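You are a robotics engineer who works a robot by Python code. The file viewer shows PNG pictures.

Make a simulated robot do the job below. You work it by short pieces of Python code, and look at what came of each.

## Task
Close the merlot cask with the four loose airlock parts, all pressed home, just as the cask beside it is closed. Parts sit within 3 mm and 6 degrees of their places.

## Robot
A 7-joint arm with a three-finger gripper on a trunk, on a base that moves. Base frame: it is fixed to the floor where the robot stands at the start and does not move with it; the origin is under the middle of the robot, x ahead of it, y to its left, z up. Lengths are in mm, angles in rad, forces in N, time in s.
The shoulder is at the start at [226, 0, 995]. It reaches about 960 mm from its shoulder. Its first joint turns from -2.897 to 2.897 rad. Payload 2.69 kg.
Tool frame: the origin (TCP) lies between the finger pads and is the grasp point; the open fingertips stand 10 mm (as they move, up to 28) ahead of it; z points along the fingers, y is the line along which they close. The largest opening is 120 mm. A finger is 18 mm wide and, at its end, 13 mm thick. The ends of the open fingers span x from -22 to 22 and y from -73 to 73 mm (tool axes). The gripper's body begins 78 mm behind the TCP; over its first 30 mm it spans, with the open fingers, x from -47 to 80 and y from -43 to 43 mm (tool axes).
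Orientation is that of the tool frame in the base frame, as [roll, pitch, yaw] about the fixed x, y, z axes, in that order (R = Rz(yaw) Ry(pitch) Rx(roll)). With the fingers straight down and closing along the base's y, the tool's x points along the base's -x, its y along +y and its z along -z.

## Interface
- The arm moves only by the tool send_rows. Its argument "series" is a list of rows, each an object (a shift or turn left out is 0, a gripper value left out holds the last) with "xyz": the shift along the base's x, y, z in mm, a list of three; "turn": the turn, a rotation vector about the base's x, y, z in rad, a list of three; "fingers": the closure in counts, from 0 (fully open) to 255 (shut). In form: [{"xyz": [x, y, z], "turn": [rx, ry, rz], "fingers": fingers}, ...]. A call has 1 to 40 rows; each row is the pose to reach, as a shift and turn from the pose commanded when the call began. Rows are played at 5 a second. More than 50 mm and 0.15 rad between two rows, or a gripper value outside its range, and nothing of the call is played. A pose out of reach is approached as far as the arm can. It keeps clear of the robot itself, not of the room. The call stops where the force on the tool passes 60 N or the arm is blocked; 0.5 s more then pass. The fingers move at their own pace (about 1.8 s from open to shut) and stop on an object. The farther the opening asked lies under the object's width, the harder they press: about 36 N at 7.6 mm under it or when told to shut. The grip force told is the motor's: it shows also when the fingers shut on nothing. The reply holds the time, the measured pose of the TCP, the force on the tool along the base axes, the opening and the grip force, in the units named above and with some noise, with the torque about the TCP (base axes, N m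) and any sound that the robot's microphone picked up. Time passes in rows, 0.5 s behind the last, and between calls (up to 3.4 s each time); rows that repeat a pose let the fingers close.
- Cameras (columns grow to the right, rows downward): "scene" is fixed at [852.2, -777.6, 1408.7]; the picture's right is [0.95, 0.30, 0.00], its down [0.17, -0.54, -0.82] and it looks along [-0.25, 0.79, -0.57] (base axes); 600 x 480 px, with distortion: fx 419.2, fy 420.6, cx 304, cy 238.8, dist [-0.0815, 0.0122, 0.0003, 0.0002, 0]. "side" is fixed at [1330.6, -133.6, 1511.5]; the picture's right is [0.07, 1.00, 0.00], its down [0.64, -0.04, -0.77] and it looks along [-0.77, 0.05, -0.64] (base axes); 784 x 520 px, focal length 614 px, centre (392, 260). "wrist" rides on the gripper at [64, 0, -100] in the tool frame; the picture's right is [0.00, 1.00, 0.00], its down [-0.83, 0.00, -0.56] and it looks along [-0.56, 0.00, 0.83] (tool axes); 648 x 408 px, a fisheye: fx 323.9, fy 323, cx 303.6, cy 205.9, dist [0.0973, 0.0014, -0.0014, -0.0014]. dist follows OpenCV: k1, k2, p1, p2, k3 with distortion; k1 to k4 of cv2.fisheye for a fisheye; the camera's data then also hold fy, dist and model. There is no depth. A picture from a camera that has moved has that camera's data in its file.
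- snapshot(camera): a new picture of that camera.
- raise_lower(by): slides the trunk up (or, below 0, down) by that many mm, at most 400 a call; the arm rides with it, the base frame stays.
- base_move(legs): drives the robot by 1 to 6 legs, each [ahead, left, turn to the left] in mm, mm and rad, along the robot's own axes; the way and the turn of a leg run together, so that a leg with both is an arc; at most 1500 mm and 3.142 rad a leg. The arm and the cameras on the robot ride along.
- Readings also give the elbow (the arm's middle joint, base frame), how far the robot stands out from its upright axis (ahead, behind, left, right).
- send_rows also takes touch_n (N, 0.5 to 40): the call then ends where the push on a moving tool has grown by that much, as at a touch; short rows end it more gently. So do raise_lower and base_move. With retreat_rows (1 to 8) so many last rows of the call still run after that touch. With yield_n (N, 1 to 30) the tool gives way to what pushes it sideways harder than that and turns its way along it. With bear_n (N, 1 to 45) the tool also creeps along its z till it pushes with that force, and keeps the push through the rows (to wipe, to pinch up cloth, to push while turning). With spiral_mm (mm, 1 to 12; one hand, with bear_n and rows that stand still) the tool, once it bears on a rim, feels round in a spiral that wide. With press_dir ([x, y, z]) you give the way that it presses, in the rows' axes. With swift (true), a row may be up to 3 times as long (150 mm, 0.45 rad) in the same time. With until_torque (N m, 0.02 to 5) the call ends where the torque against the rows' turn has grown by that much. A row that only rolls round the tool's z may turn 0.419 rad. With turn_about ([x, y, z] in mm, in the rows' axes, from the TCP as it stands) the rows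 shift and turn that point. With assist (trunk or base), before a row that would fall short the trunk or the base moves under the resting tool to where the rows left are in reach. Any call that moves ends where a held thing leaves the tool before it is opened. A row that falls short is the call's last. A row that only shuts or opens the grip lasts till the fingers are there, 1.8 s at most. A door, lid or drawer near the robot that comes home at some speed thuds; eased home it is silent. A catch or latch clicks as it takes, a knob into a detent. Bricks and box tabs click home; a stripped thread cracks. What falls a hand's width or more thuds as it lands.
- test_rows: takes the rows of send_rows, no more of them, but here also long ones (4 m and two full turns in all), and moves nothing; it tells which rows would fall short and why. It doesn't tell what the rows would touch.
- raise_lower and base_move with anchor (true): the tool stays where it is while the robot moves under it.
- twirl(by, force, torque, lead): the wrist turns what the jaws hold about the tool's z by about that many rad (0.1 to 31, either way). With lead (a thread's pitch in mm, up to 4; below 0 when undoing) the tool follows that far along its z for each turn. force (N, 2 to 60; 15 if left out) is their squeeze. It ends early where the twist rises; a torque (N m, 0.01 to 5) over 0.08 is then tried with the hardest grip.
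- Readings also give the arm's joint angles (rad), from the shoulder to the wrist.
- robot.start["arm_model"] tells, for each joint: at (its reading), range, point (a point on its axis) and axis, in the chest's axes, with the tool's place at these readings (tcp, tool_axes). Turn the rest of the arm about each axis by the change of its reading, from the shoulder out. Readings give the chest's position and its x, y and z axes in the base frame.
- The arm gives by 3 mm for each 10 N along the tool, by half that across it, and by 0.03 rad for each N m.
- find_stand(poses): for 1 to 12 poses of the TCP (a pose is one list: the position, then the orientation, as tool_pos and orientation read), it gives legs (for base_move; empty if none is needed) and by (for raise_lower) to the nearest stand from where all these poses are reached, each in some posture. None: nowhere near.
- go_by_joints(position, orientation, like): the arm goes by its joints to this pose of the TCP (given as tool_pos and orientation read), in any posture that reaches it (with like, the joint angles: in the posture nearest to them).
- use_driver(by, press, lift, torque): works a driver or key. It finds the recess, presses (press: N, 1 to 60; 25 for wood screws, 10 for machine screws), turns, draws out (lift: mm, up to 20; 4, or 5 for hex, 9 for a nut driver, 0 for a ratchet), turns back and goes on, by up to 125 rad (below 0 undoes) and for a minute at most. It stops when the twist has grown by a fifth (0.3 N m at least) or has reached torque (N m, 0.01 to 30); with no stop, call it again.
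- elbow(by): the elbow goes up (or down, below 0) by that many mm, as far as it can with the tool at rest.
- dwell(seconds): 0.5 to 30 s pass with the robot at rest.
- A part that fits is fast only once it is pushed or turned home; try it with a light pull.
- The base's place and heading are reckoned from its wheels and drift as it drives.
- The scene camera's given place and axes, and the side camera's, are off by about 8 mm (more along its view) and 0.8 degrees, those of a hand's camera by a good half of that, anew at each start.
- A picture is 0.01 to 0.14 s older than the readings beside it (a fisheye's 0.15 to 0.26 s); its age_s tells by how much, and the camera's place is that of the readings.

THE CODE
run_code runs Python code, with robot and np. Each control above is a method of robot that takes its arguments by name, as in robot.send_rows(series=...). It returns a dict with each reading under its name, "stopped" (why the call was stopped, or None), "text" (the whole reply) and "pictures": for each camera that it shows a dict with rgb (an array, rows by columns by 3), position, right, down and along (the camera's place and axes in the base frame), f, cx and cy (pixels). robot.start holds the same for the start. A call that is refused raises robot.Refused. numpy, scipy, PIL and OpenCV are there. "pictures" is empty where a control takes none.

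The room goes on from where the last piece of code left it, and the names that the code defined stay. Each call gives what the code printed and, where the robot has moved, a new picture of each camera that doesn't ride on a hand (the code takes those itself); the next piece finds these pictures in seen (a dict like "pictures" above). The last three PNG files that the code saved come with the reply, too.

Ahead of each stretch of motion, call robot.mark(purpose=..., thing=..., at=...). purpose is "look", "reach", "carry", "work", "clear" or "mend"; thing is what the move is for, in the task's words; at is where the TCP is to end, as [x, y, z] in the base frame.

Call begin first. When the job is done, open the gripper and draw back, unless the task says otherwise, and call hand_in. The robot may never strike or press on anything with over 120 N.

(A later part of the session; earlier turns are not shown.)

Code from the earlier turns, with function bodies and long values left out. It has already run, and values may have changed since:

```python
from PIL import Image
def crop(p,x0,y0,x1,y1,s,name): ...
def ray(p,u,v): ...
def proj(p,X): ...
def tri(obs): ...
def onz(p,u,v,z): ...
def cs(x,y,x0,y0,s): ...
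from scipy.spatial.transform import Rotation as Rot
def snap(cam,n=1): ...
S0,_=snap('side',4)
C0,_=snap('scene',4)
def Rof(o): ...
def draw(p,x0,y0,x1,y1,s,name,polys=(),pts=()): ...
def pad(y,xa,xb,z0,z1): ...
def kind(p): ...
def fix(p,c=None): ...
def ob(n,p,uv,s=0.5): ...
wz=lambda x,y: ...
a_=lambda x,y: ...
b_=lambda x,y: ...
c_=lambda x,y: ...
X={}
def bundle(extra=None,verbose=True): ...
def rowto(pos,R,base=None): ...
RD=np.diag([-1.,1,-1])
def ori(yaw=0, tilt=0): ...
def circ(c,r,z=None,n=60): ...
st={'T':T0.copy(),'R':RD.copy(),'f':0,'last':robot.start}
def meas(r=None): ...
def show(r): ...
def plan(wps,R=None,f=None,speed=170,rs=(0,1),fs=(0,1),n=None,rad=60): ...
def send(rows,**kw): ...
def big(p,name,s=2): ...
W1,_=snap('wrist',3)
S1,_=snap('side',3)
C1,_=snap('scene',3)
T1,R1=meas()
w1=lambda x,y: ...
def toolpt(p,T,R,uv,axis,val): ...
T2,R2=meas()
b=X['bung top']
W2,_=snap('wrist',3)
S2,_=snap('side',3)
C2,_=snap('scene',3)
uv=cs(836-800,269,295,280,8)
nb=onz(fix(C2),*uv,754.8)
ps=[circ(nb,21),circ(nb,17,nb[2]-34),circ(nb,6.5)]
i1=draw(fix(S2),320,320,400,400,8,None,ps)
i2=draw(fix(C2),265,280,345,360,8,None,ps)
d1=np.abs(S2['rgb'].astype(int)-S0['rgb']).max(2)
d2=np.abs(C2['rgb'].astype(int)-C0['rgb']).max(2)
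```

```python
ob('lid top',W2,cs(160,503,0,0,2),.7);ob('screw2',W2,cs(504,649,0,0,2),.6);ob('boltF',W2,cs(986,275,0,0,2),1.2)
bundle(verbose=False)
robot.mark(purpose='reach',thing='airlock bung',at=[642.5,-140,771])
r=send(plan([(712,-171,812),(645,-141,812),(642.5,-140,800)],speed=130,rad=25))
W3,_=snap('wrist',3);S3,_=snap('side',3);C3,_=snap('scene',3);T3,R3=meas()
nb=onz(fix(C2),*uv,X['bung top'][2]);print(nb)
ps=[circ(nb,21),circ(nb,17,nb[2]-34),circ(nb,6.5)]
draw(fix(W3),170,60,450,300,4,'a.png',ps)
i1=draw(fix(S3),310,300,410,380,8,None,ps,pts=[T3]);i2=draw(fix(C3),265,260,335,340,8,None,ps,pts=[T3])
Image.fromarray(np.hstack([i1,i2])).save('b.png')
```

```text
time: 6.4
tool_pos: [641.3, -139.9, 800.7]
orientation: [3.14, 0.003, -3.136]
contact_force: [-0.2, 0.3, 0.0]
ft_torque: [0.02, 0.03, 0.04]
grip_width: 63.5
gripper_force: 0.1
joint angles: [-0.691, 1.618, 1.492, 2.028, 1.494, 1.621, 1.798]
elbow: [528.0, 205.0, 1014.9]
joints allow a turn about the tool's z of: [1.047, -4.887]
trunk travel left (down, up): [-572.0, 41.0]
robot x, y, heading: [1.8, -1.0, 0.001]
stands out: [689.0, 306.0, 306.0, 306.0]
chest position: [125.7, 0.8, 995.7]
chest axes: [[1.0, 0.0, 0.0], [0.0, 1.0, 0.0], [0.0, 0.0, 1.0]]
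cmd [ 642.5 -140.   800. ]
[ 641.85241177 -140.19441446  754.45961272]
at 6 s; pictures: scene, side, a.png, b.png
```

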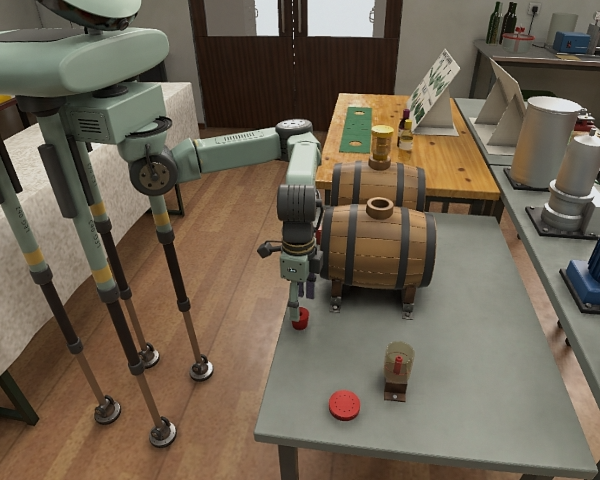

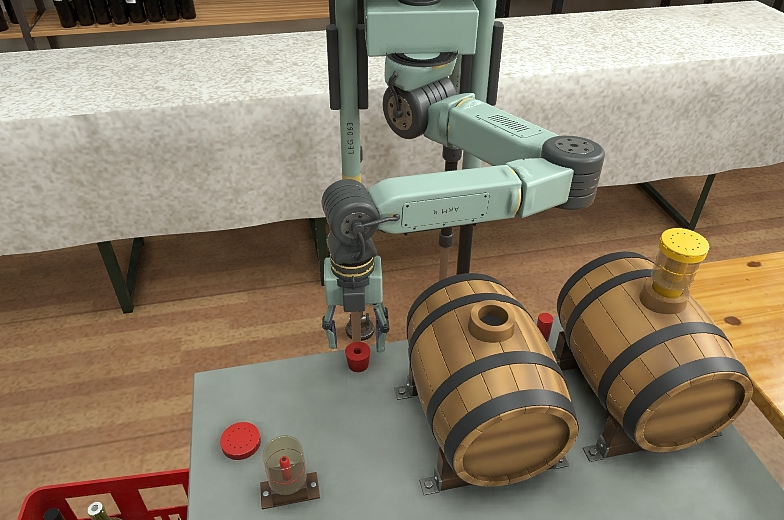

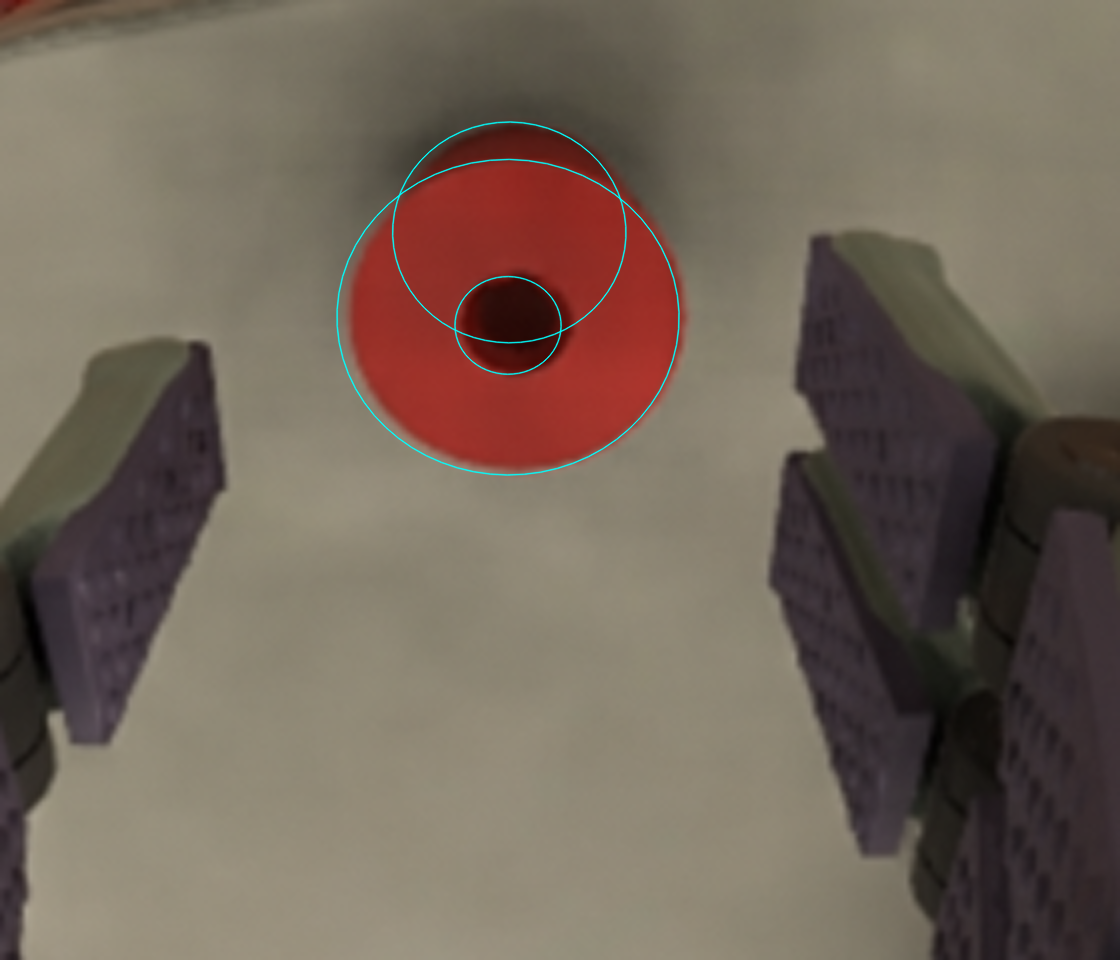

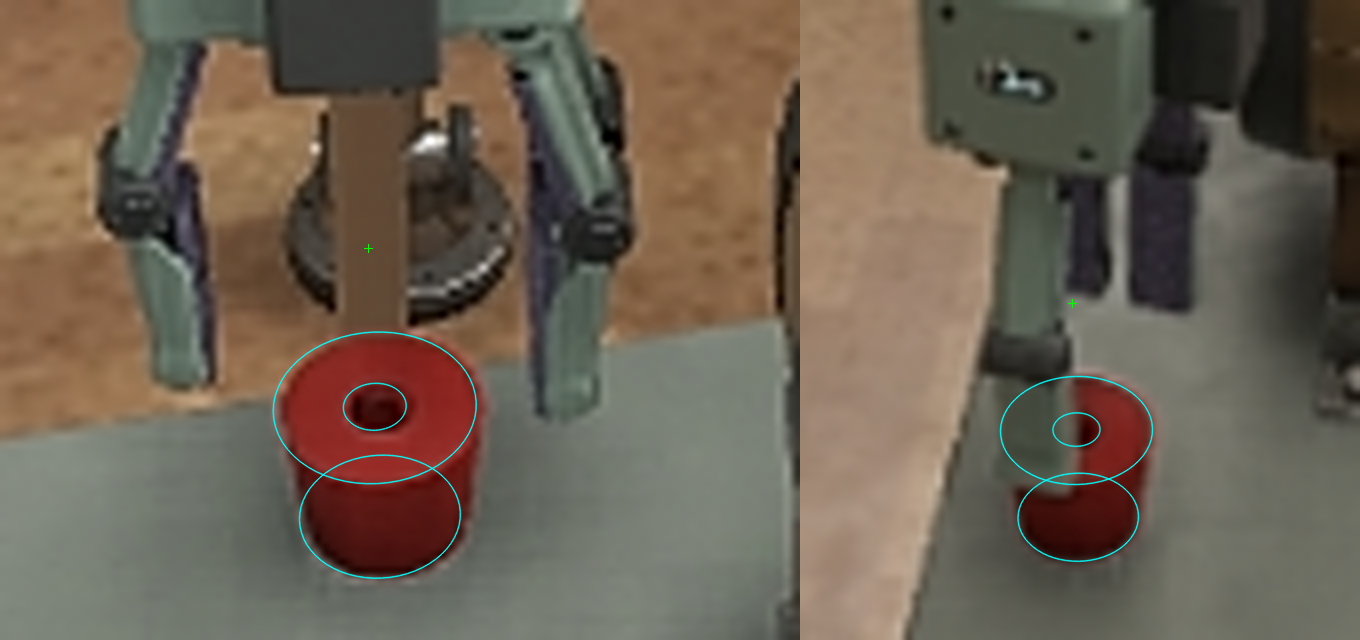

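```python
ob('bung2',W3,cs(518,323,170,60,4),.5);ob('bung2',S3,cs(380,408,310,300,8),.4);ob('bung2',C2,uv,.4)
ex=lambda Y: np.array([(Y['bung2'][2]-Y['bung top'][2])/.1])
bundle(ex,verbose=False);print(X['bung2'],X['hole'])
g=np.array([X['bung2'][0]+.6,X['bung2'][1],771])
rows=plan([g],speed=90,f=135)
rows+=[dict(rows[-1],fingers=190),dict(rows[-1],fingers=190)]
r=send(rows)
W4,_=snap('wrist',3);S4,_=snap('side',3);C4,_=snap('scene',3);T4,R4=meas()
nb=X['bung2'];ps=[circ(nb,21),circ(nb,17,nb[2]-34),circ(nb,6.5)]
draw(fix(W4),170,60,450,300,4,'a.png',ps)
i1=draw(fix(S4),310,310,410,390,8,None,ps,pts=[T4]);i2=draw(fix(C4),265,270,335,350,8,None,ps,pts=[T4])
Image.fromarray(np.hstack([i1,i2])).save('b.png')
```

```text
[ 641.6784875  -138.93081085  754.00286256] [774.39670786  40.06967833 955.54707121]
time: 8.4
tool_pos: [642.1, -138.8, 771.0]
orientation: [3.139, -0.001, -3.136]
contact_force: [-0.9, -0.5, -0.2]
mean force: [0.16, 0.45, 0.15]
ft_torque: [0.03, 0.0, 0.01]
grip_width: 41.3
gripper_force: 33.7
joint angles: [-0.693, 1.587, 1.55, 2.033, 1.546, 1.587, 1.799]
elbow: [523.9, 204.7, 1000.5]
joints allow a turn about the tool's z of: [1.047, -4.712]
trunk travel left (down, up): [-572.0, 41.0]
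robot x, y, heading: [1.8, -1.0, 0.001]
stands out: [689.0, 306.0, 306.0, 306.0]
chest position: [125.7, 0.8, 995.7]
chest axes: [[1.0, 0.0, 0.0], [0.0, 1.0, 0.0], [0.0, 0.0, 1.0]]
cmd [ 642.3 -138.9  771. ]
at 8 s; pictures: scene, side, a.png, b.png
```

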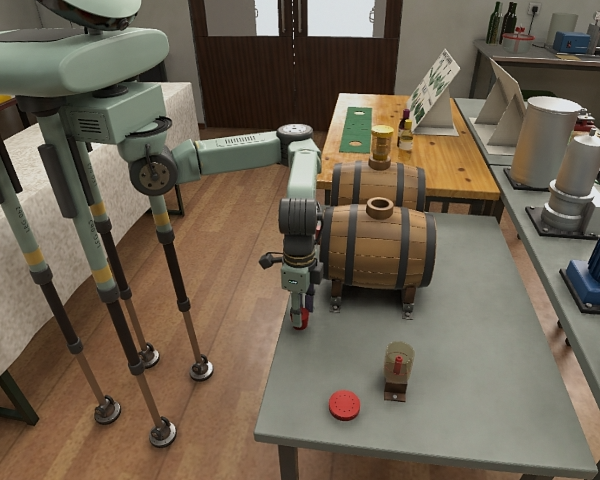

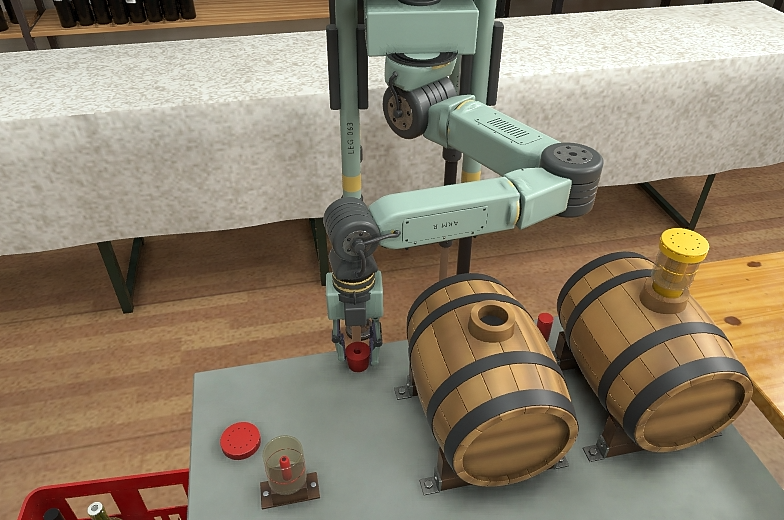

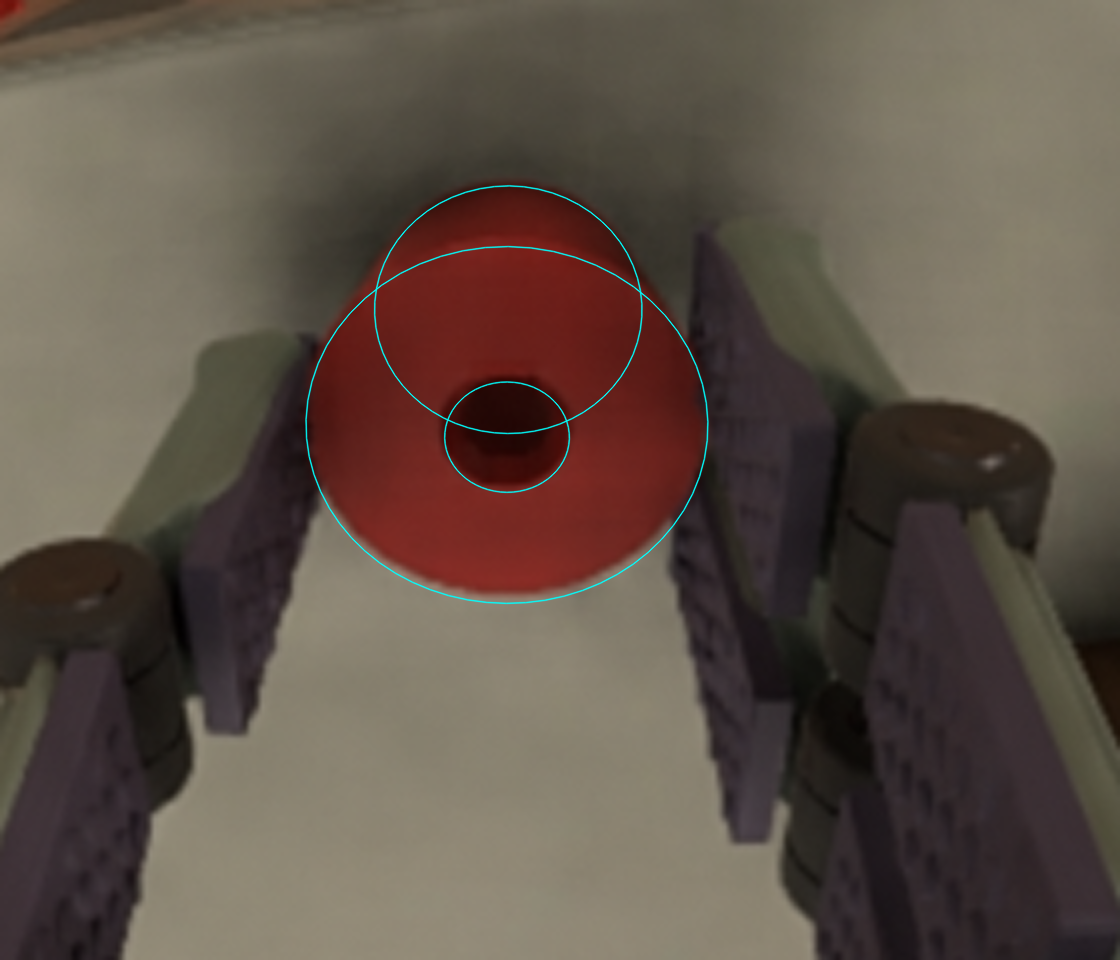

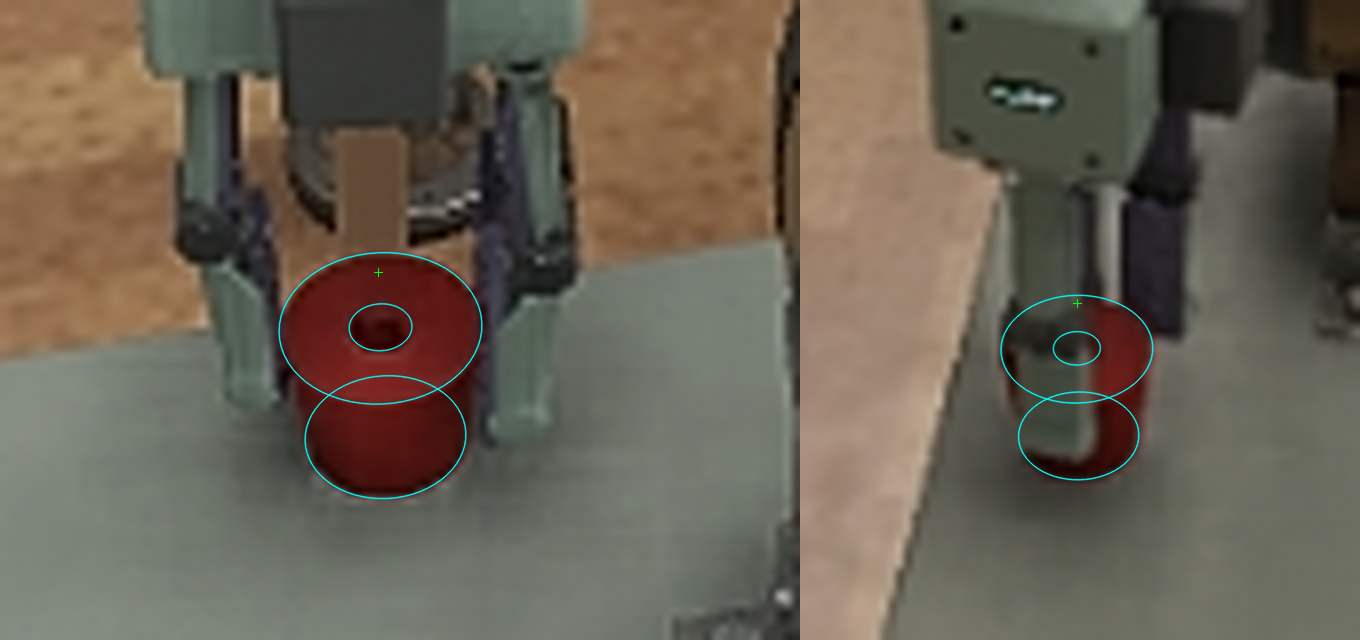

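```python
h=X['hole'].copy()
robot.mark(purpose='carry',thing='airlock bung',at=[h[0],h[1],990])
r=send(plan([(645,-139,960),(725,-25,1045),(h[0],h[1],1040),(h[0],h[1],1022)],speed=190,rad=80))
W5,_=snap('wrist',3);S5,_=snap('side',3);C5,_=snap('scene',3);T5,R5=meas()
def held(T,R,items): return [circ(np.array([0,0,0.]),r_,z_)@R.T+T for r_,z_ in items]
ps=held(T5,R5,[(21,17),(17,51)])+[circ(h,19.5),circ(h,29)]
draw(fix(W5),170,60,450,300,4,'a.png',ps)
i1=draw(fix(S5),450,260,550,350,8,None,ps);i2=draw(fix(C5),345,150,415,240,8,None,ps)
Image.fromarray(np.hstack([i1,i2])).save('b.png')
big(W5,'c.png')
```

```text
time: 11.5
tool_pos: [773.6, 40.6, 1020.2]
orientation: [3.139, -0.001, -3.137]
contact_force: [0.2, 0.8, 0.0]
ft_torque: [-0.03, 0.01, 0.02]
grip_width: 41.3
gripper_force: 32.9
joint angles: [-0.785, 1.899, 1.264, 1.339, 1.306, 1.934, 2.487]
elbow: [488.4, 216.2, 1121.4]
joints allow a turn about the tool's z of: [0.524, -5.585]
trunk travel left (down, up): [-572.0, 41.0]
robot x, y, heading: [1.8, -1.0, 0.001]
stands out: [825.0, 306.0, 306.0, 306.0]
chest position: [125.1, 0.3, 995.8]
chest axes: [[1.0, 0.0, -0.0001], [0.0, 1.0, 0.0], [0.0001, 0.0, 1.0]]
cmd [ 774.4   40.1 1022. ]
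at 11 s; pictures: scene, side, a.png, b.png, c.png
```

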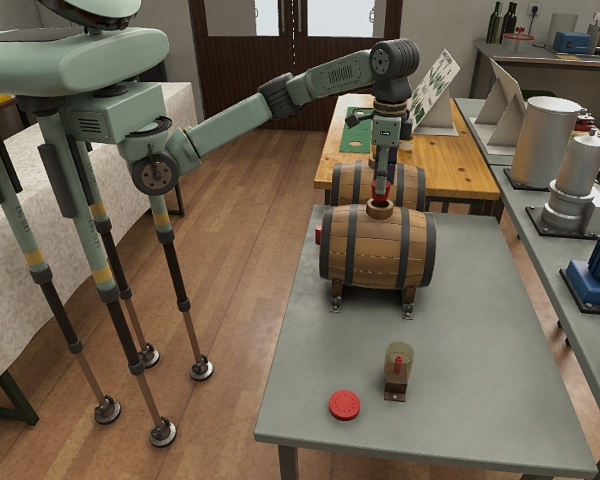

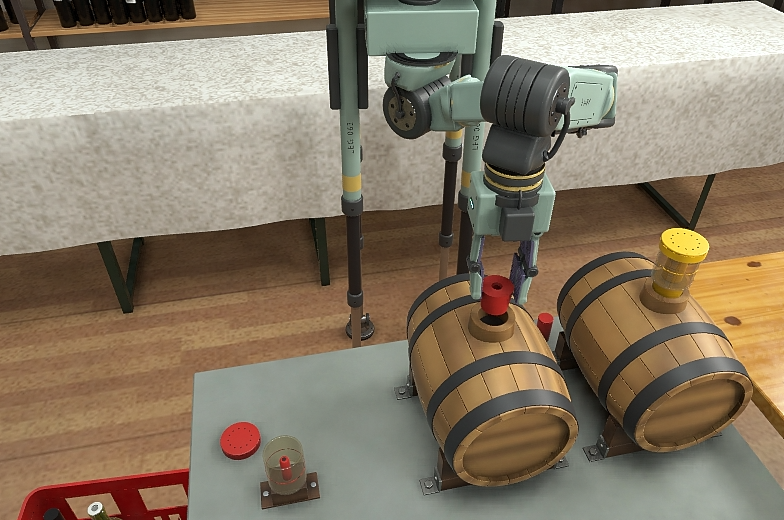

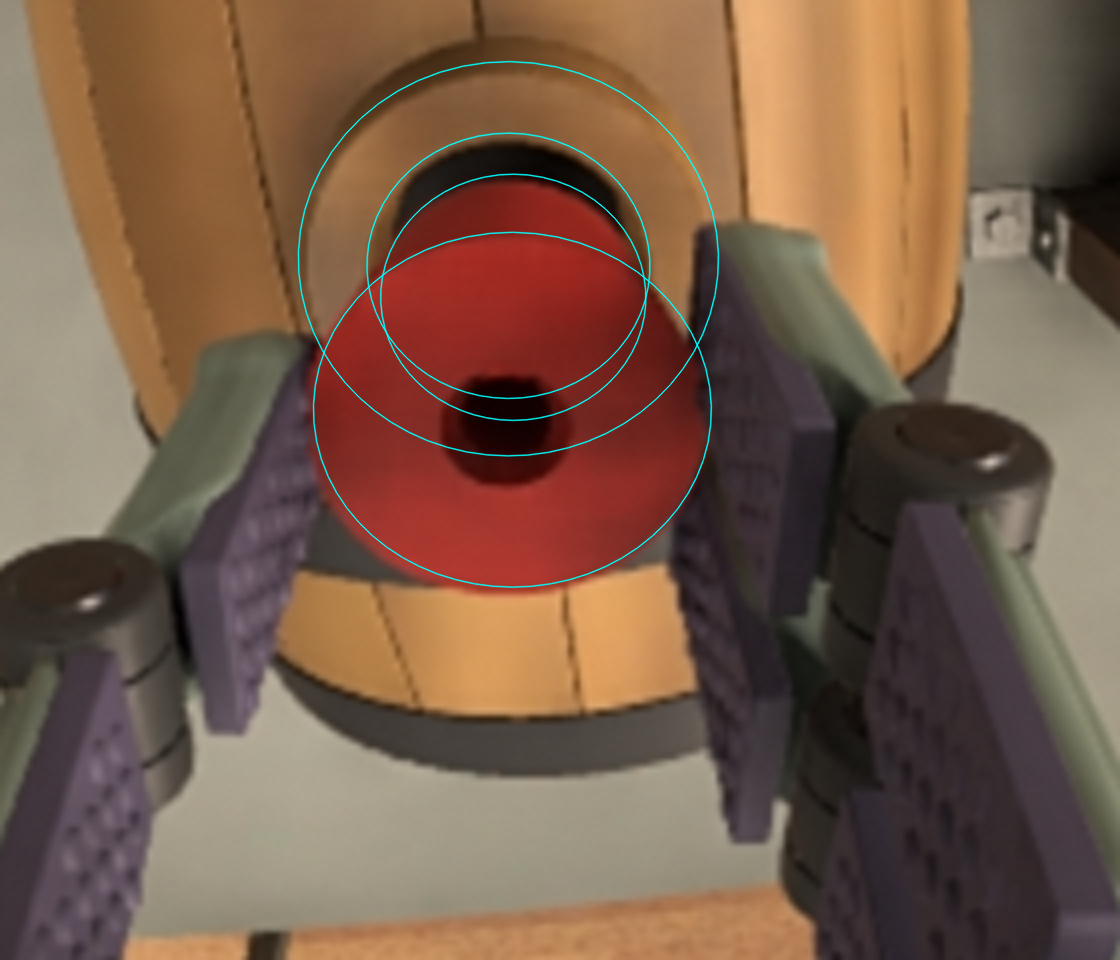

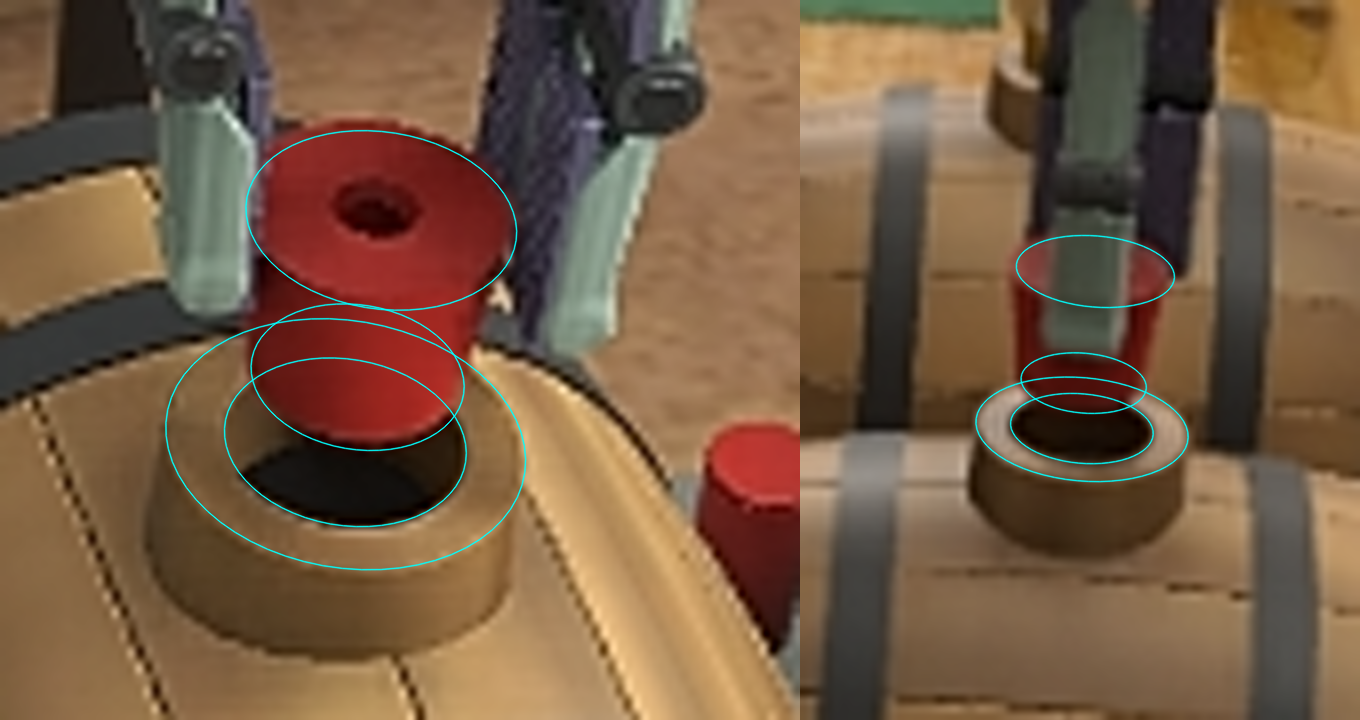

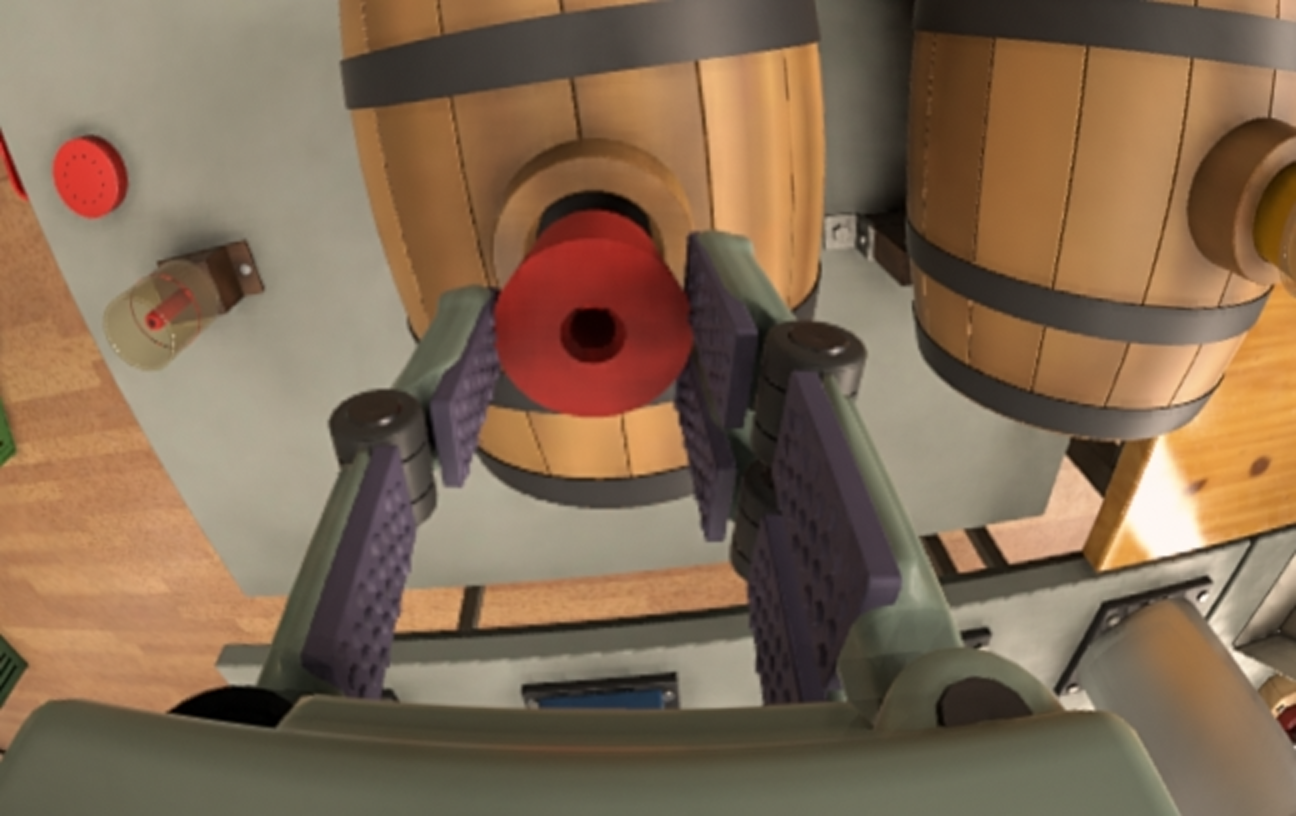

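```python
robot.mark(purpose='work',thing='airlock bung',at=[775,40.1,989])
d=np.array([775.0,40.1,0])-st['T']
rows=[{'xyz':[float(d[0]),float(d[1]),float(-z)]} for z in [5,10,15,20,24,27,30,32,34,36,38,40]]
r=send(rows,touch_n=10)
W6,_=snap('wrist',2);S6,_=snap('side',3);C6,_=snap('scene',3);T6,R6=meas()
ps=held(T6,R6,[(21,17)])+[circ(h,19.5),circ(h,29),circ(h,21,h[2]+17.5)]
draw(fix(W6),170,60,450,300,4,'a.png',ps)
i1=draw(fix(S6),450,260,550,350,8,None,ps);i2=draw(fix(C6),345,150,415,240,8,None,ps)
Image.fromarray(np.hstack([i1,i2])).save('b.png')
```

```text
time: 13.8
tool_pos: [773.7, 40.2, 996.0]
orientation: [3.139, 0.003, -3.136]
contact_force: [-0.6, -0.9, -0.7]
ft_torque: [0.02, 0.04, -0.03]
grip_width: 41.3
gripper_force: 33.5
joint angles: [-0.805, 1.861, 1.281, 1.395, 1.326, 1.897, 2.468]
elbow: [486.8, 222.1, 1107.2]
joints allow a turn about the tool's z of: [0.524, -5.585]
trunk travel left (down, up): [-573.0, 40.0]
robot x, y, heading: [1.8, -1.0, 0.001]
stands out: [825.0, 306.0, 306.0, 306.0]
chest position: [125.0, 0.3, 995.7]
chest axes: [[1.0, 0.0, 0.0], [0.0, 1.0, 0.0], [0.0, 0.0, 1.0]]
stopped in row 9: the force on the tool changed by as much as was asked; the commanded pose now lies on the row's line, as far along as the tool got
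cmd [773.7  40.2 996. ]
at 14 s; pictures: scene, side, a.png, b.png
```

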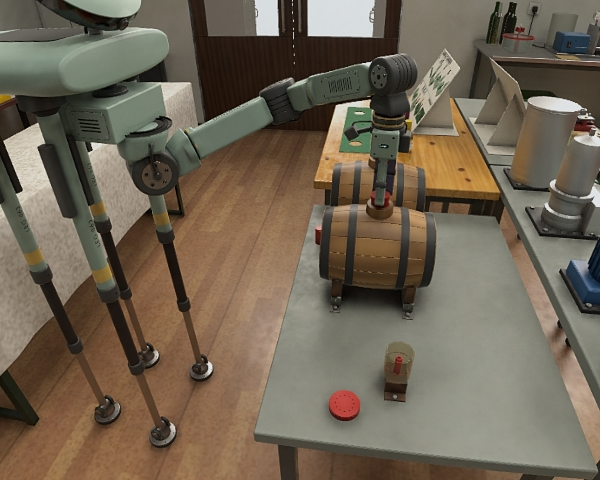

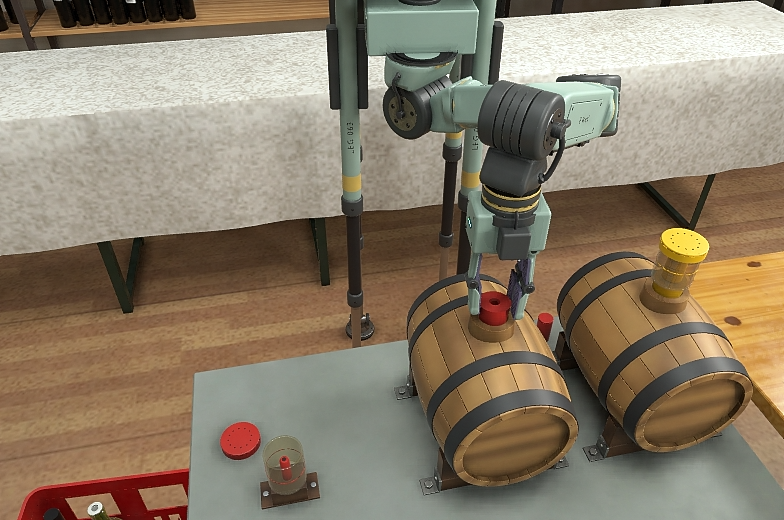

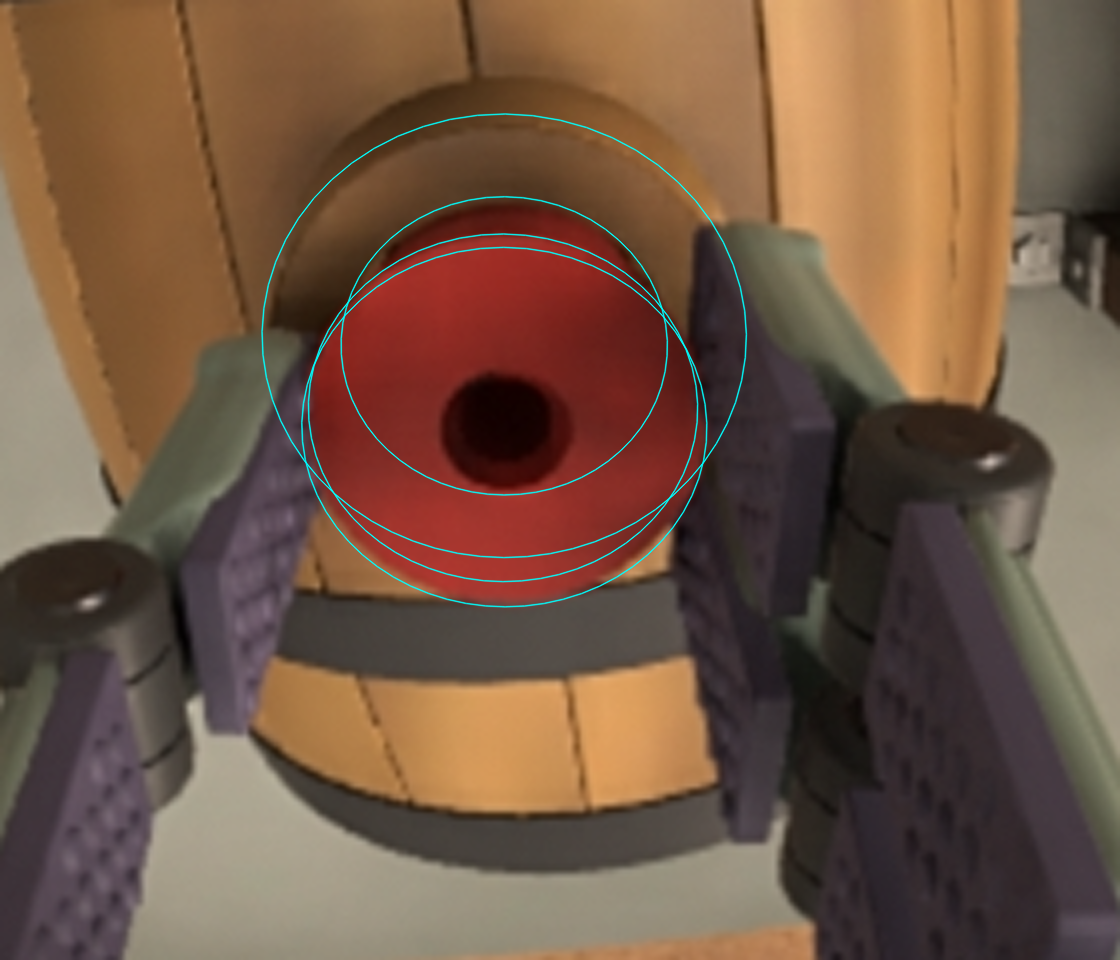

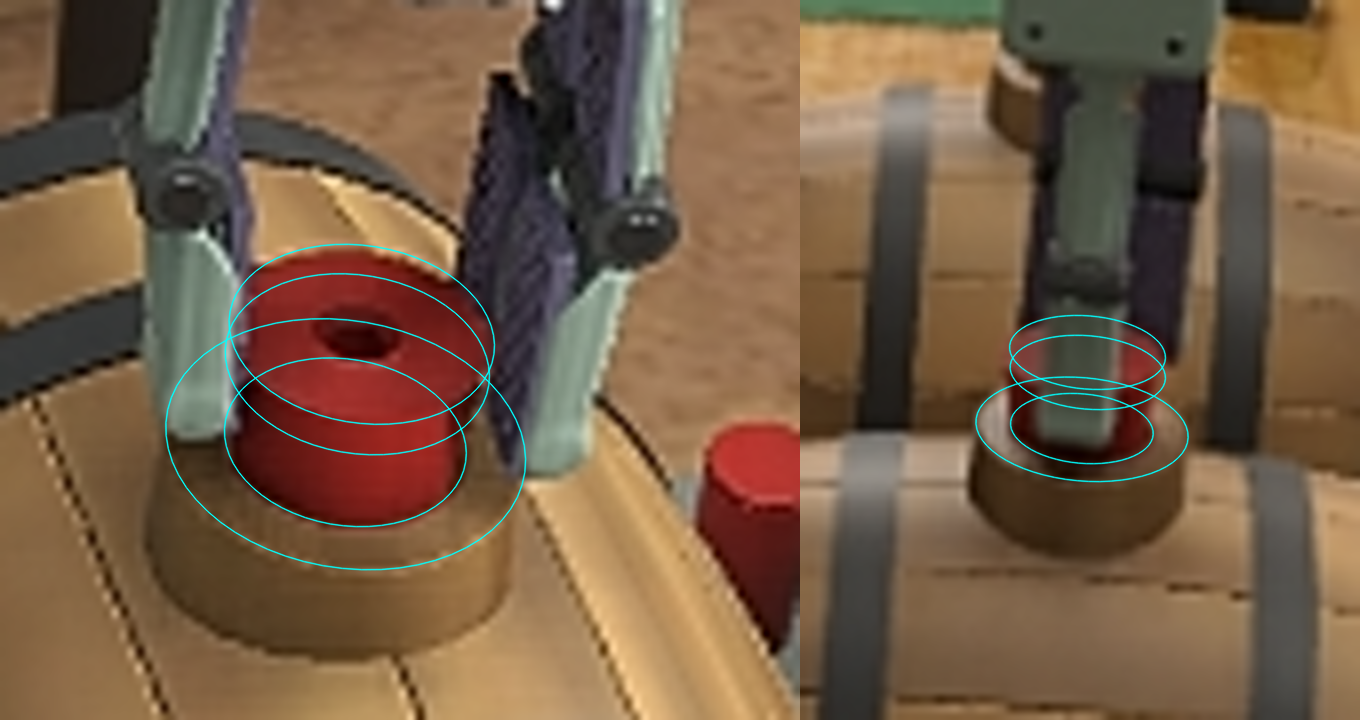

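```python
r=send([{'xyz':[0,0,0]}]*8,bear_n=30)
W7,_=snap('wrist',2);S7,_=snap('side',3);C7,_=snap('scene',3);T7,R7=meas()
ps=[circ(h,19.5),circ(h,29),circ(h,21,h[2]+17.5)]
draw(fix(W7),170,60,450,300,4,'a.png',held(T7,R7,[(21,17)]))
i1=draw(fix(S7),450,260,550,350,8,None,ps);i2=draw(fix(C7),345,150,415,240,8,None,ps)
Image.fromarray(np.hstack([i1,i2])).save('b.png')
```

```text
time: 15.7
tool_pos: [773.1, 39.1, 984.4]
orientation: [3.138, 0.011, -3.139]
contact_force: [0.8, 1.7, 28.3]
mean force: [0.87, 0.99, 17.66]
ft_torque: [-0.02, 0.14, 0.02]
grip_width: 40.5
gripper_force: 32.6
joint angles: [-0.815, 1.84, 1.29, 1.422, 1.34, 1.873, 2.457]
elbow: [488.2, 229.2, 1100.5]
joints allow a turn about the tool's z of: [0.524, -5.585]
trunk travel left (down, up): [-573.0, 40.0]
robot x, y, heading: [1.8, -1.0, 0.001]
stands out: [823.0, 306.0, 306.0, 306.0]
chest position: [124.3, 0.1, 996.8]
chest axes: [[1.0, 0.0, 0.0023], [0.0, 1.0, 0.0], [-0.0023, 0.0, 1.0]]
heard: snap
cmd [773.1  39.1 984.4]
at 16 s; pictures: scene, side, a.png, b.png
```

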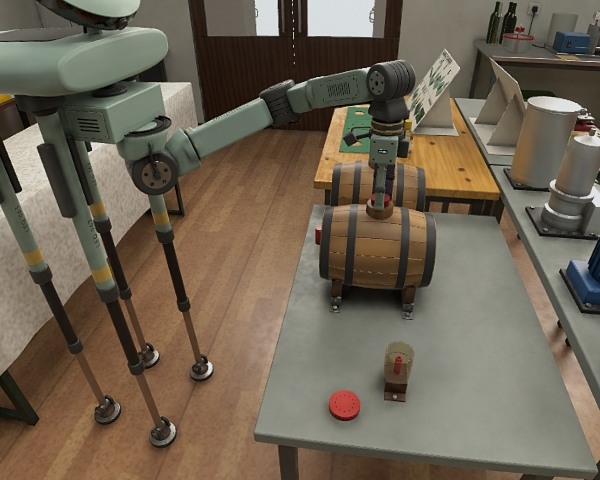

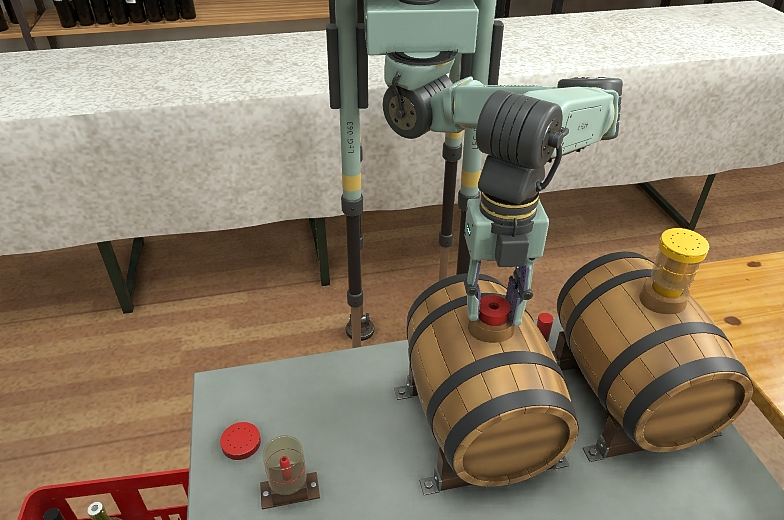

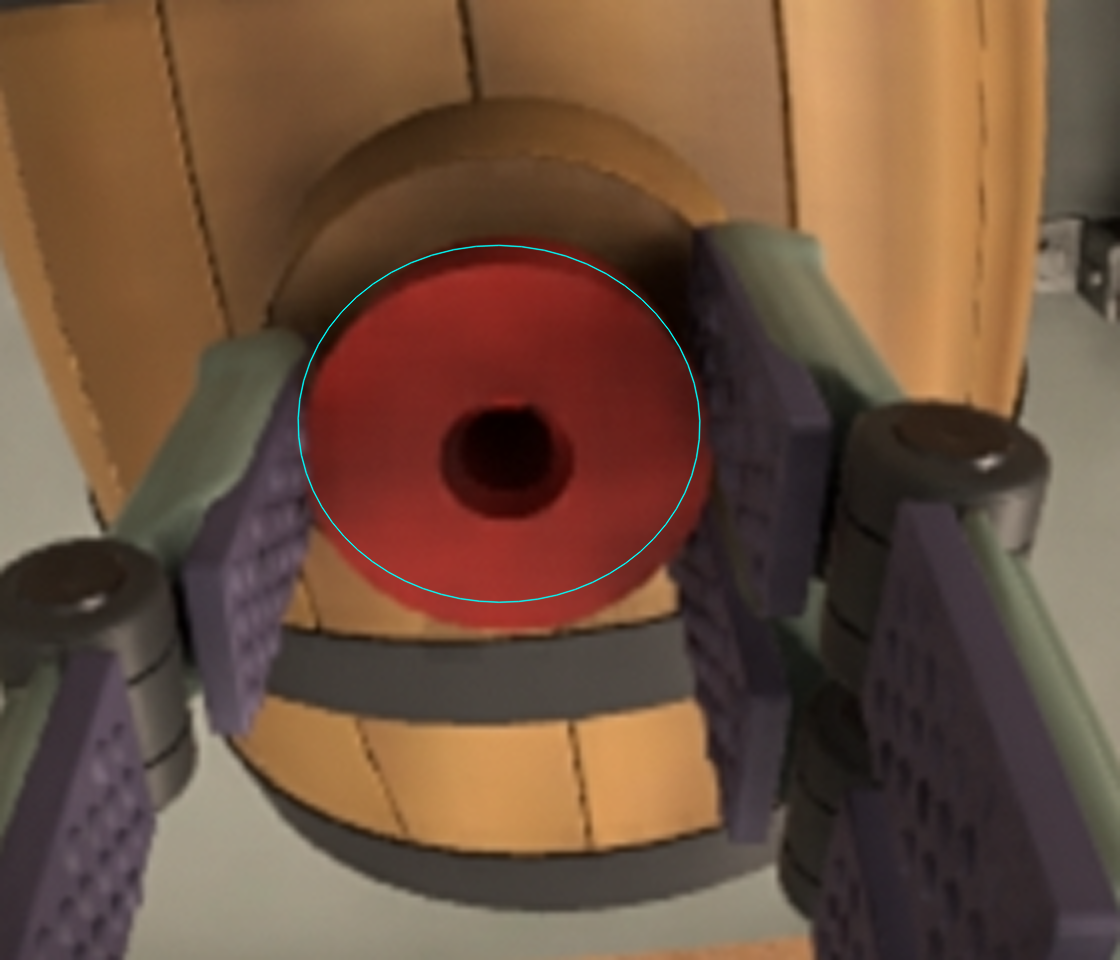

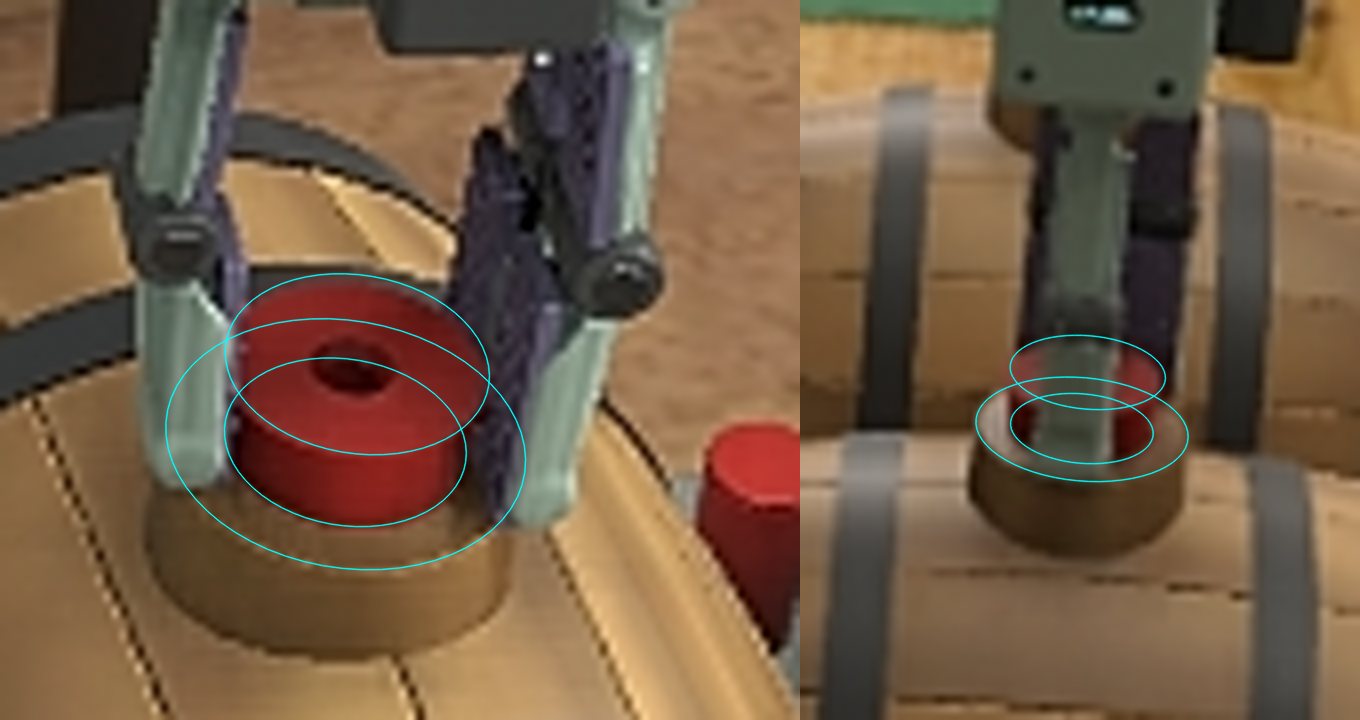

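```python
robot.mark(purpose='clear',thing='airlock bung',at=[774,40,1030])
r=send([{'xyz':[0,0,5]},{'xyz':[0,0,8],'fingers':160},{'xyz':[0,0,10],'fingers':135},{'xyz':[0,0,22],'fingers':120},{'xyz':[0,0,42],'fingers':110}])
st['T']=meas()[0]
W8,_=snap('wrist',3);S8,_=snap('side',3);C8,_=snap('scene',3);T8,R8=meas()
st['R']=RD.copy()
print(Rot.from_matrix(R8@RD.T).as_rotvec())
ps=[circ(h,29),circ(h,21,h[2]+17),circ(h,6.5,h[2]+17)]
draw(fix(W8),170,60,450,300,4,'a.png',ps)
i1=draw(fix(S8),450,260,550,350,8,None,ps);i2=draw(fix(C8),345,150,415,240,8,None,ps)
Image.fromarray(np.hstack([i1,i2])).save('b.png')
crop(W8,20,50,160,200,6,'c.png')
```

```text
time: 17.3
tool_pos: [773.1, 40.2, 1012.8]
orientation: [-3.139, -0.001, 3.141]
contact_force: [0.4, -1.4, -0.3]
ft_torque: [0.01, 0.04, 0.0]
grip_width: 67.9
gripper_force: 0.1
joint angles: [-0.801, 1.904, 1.29, 1.361, 1.285, 1.899, 2.487]
elbow: [484.6, 218.4, 1122.0]
joints allow a turn about the tool's z of: [0.524, -5.585]
trunk travel left (down, up): [-573.0, 40.0]
robot x, y, heading: [1.8, -1.0, 0.001]
stands out: [824.0, 306.0, 306.0, 306.0]
chest position: [125.9, 0.6, 995.0]
chest axes: [[1.0, 0.0, -0.0001], [0.0, 1.0, 0.0], [0.0001, 0.0, 1.0]]
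cmd [ 773.1   39.1 1026.4]
[-0.00259236  0.00100077 -0.00059136]
at 17 s; pictures: scene, side, a.png, b.png, c.png
```

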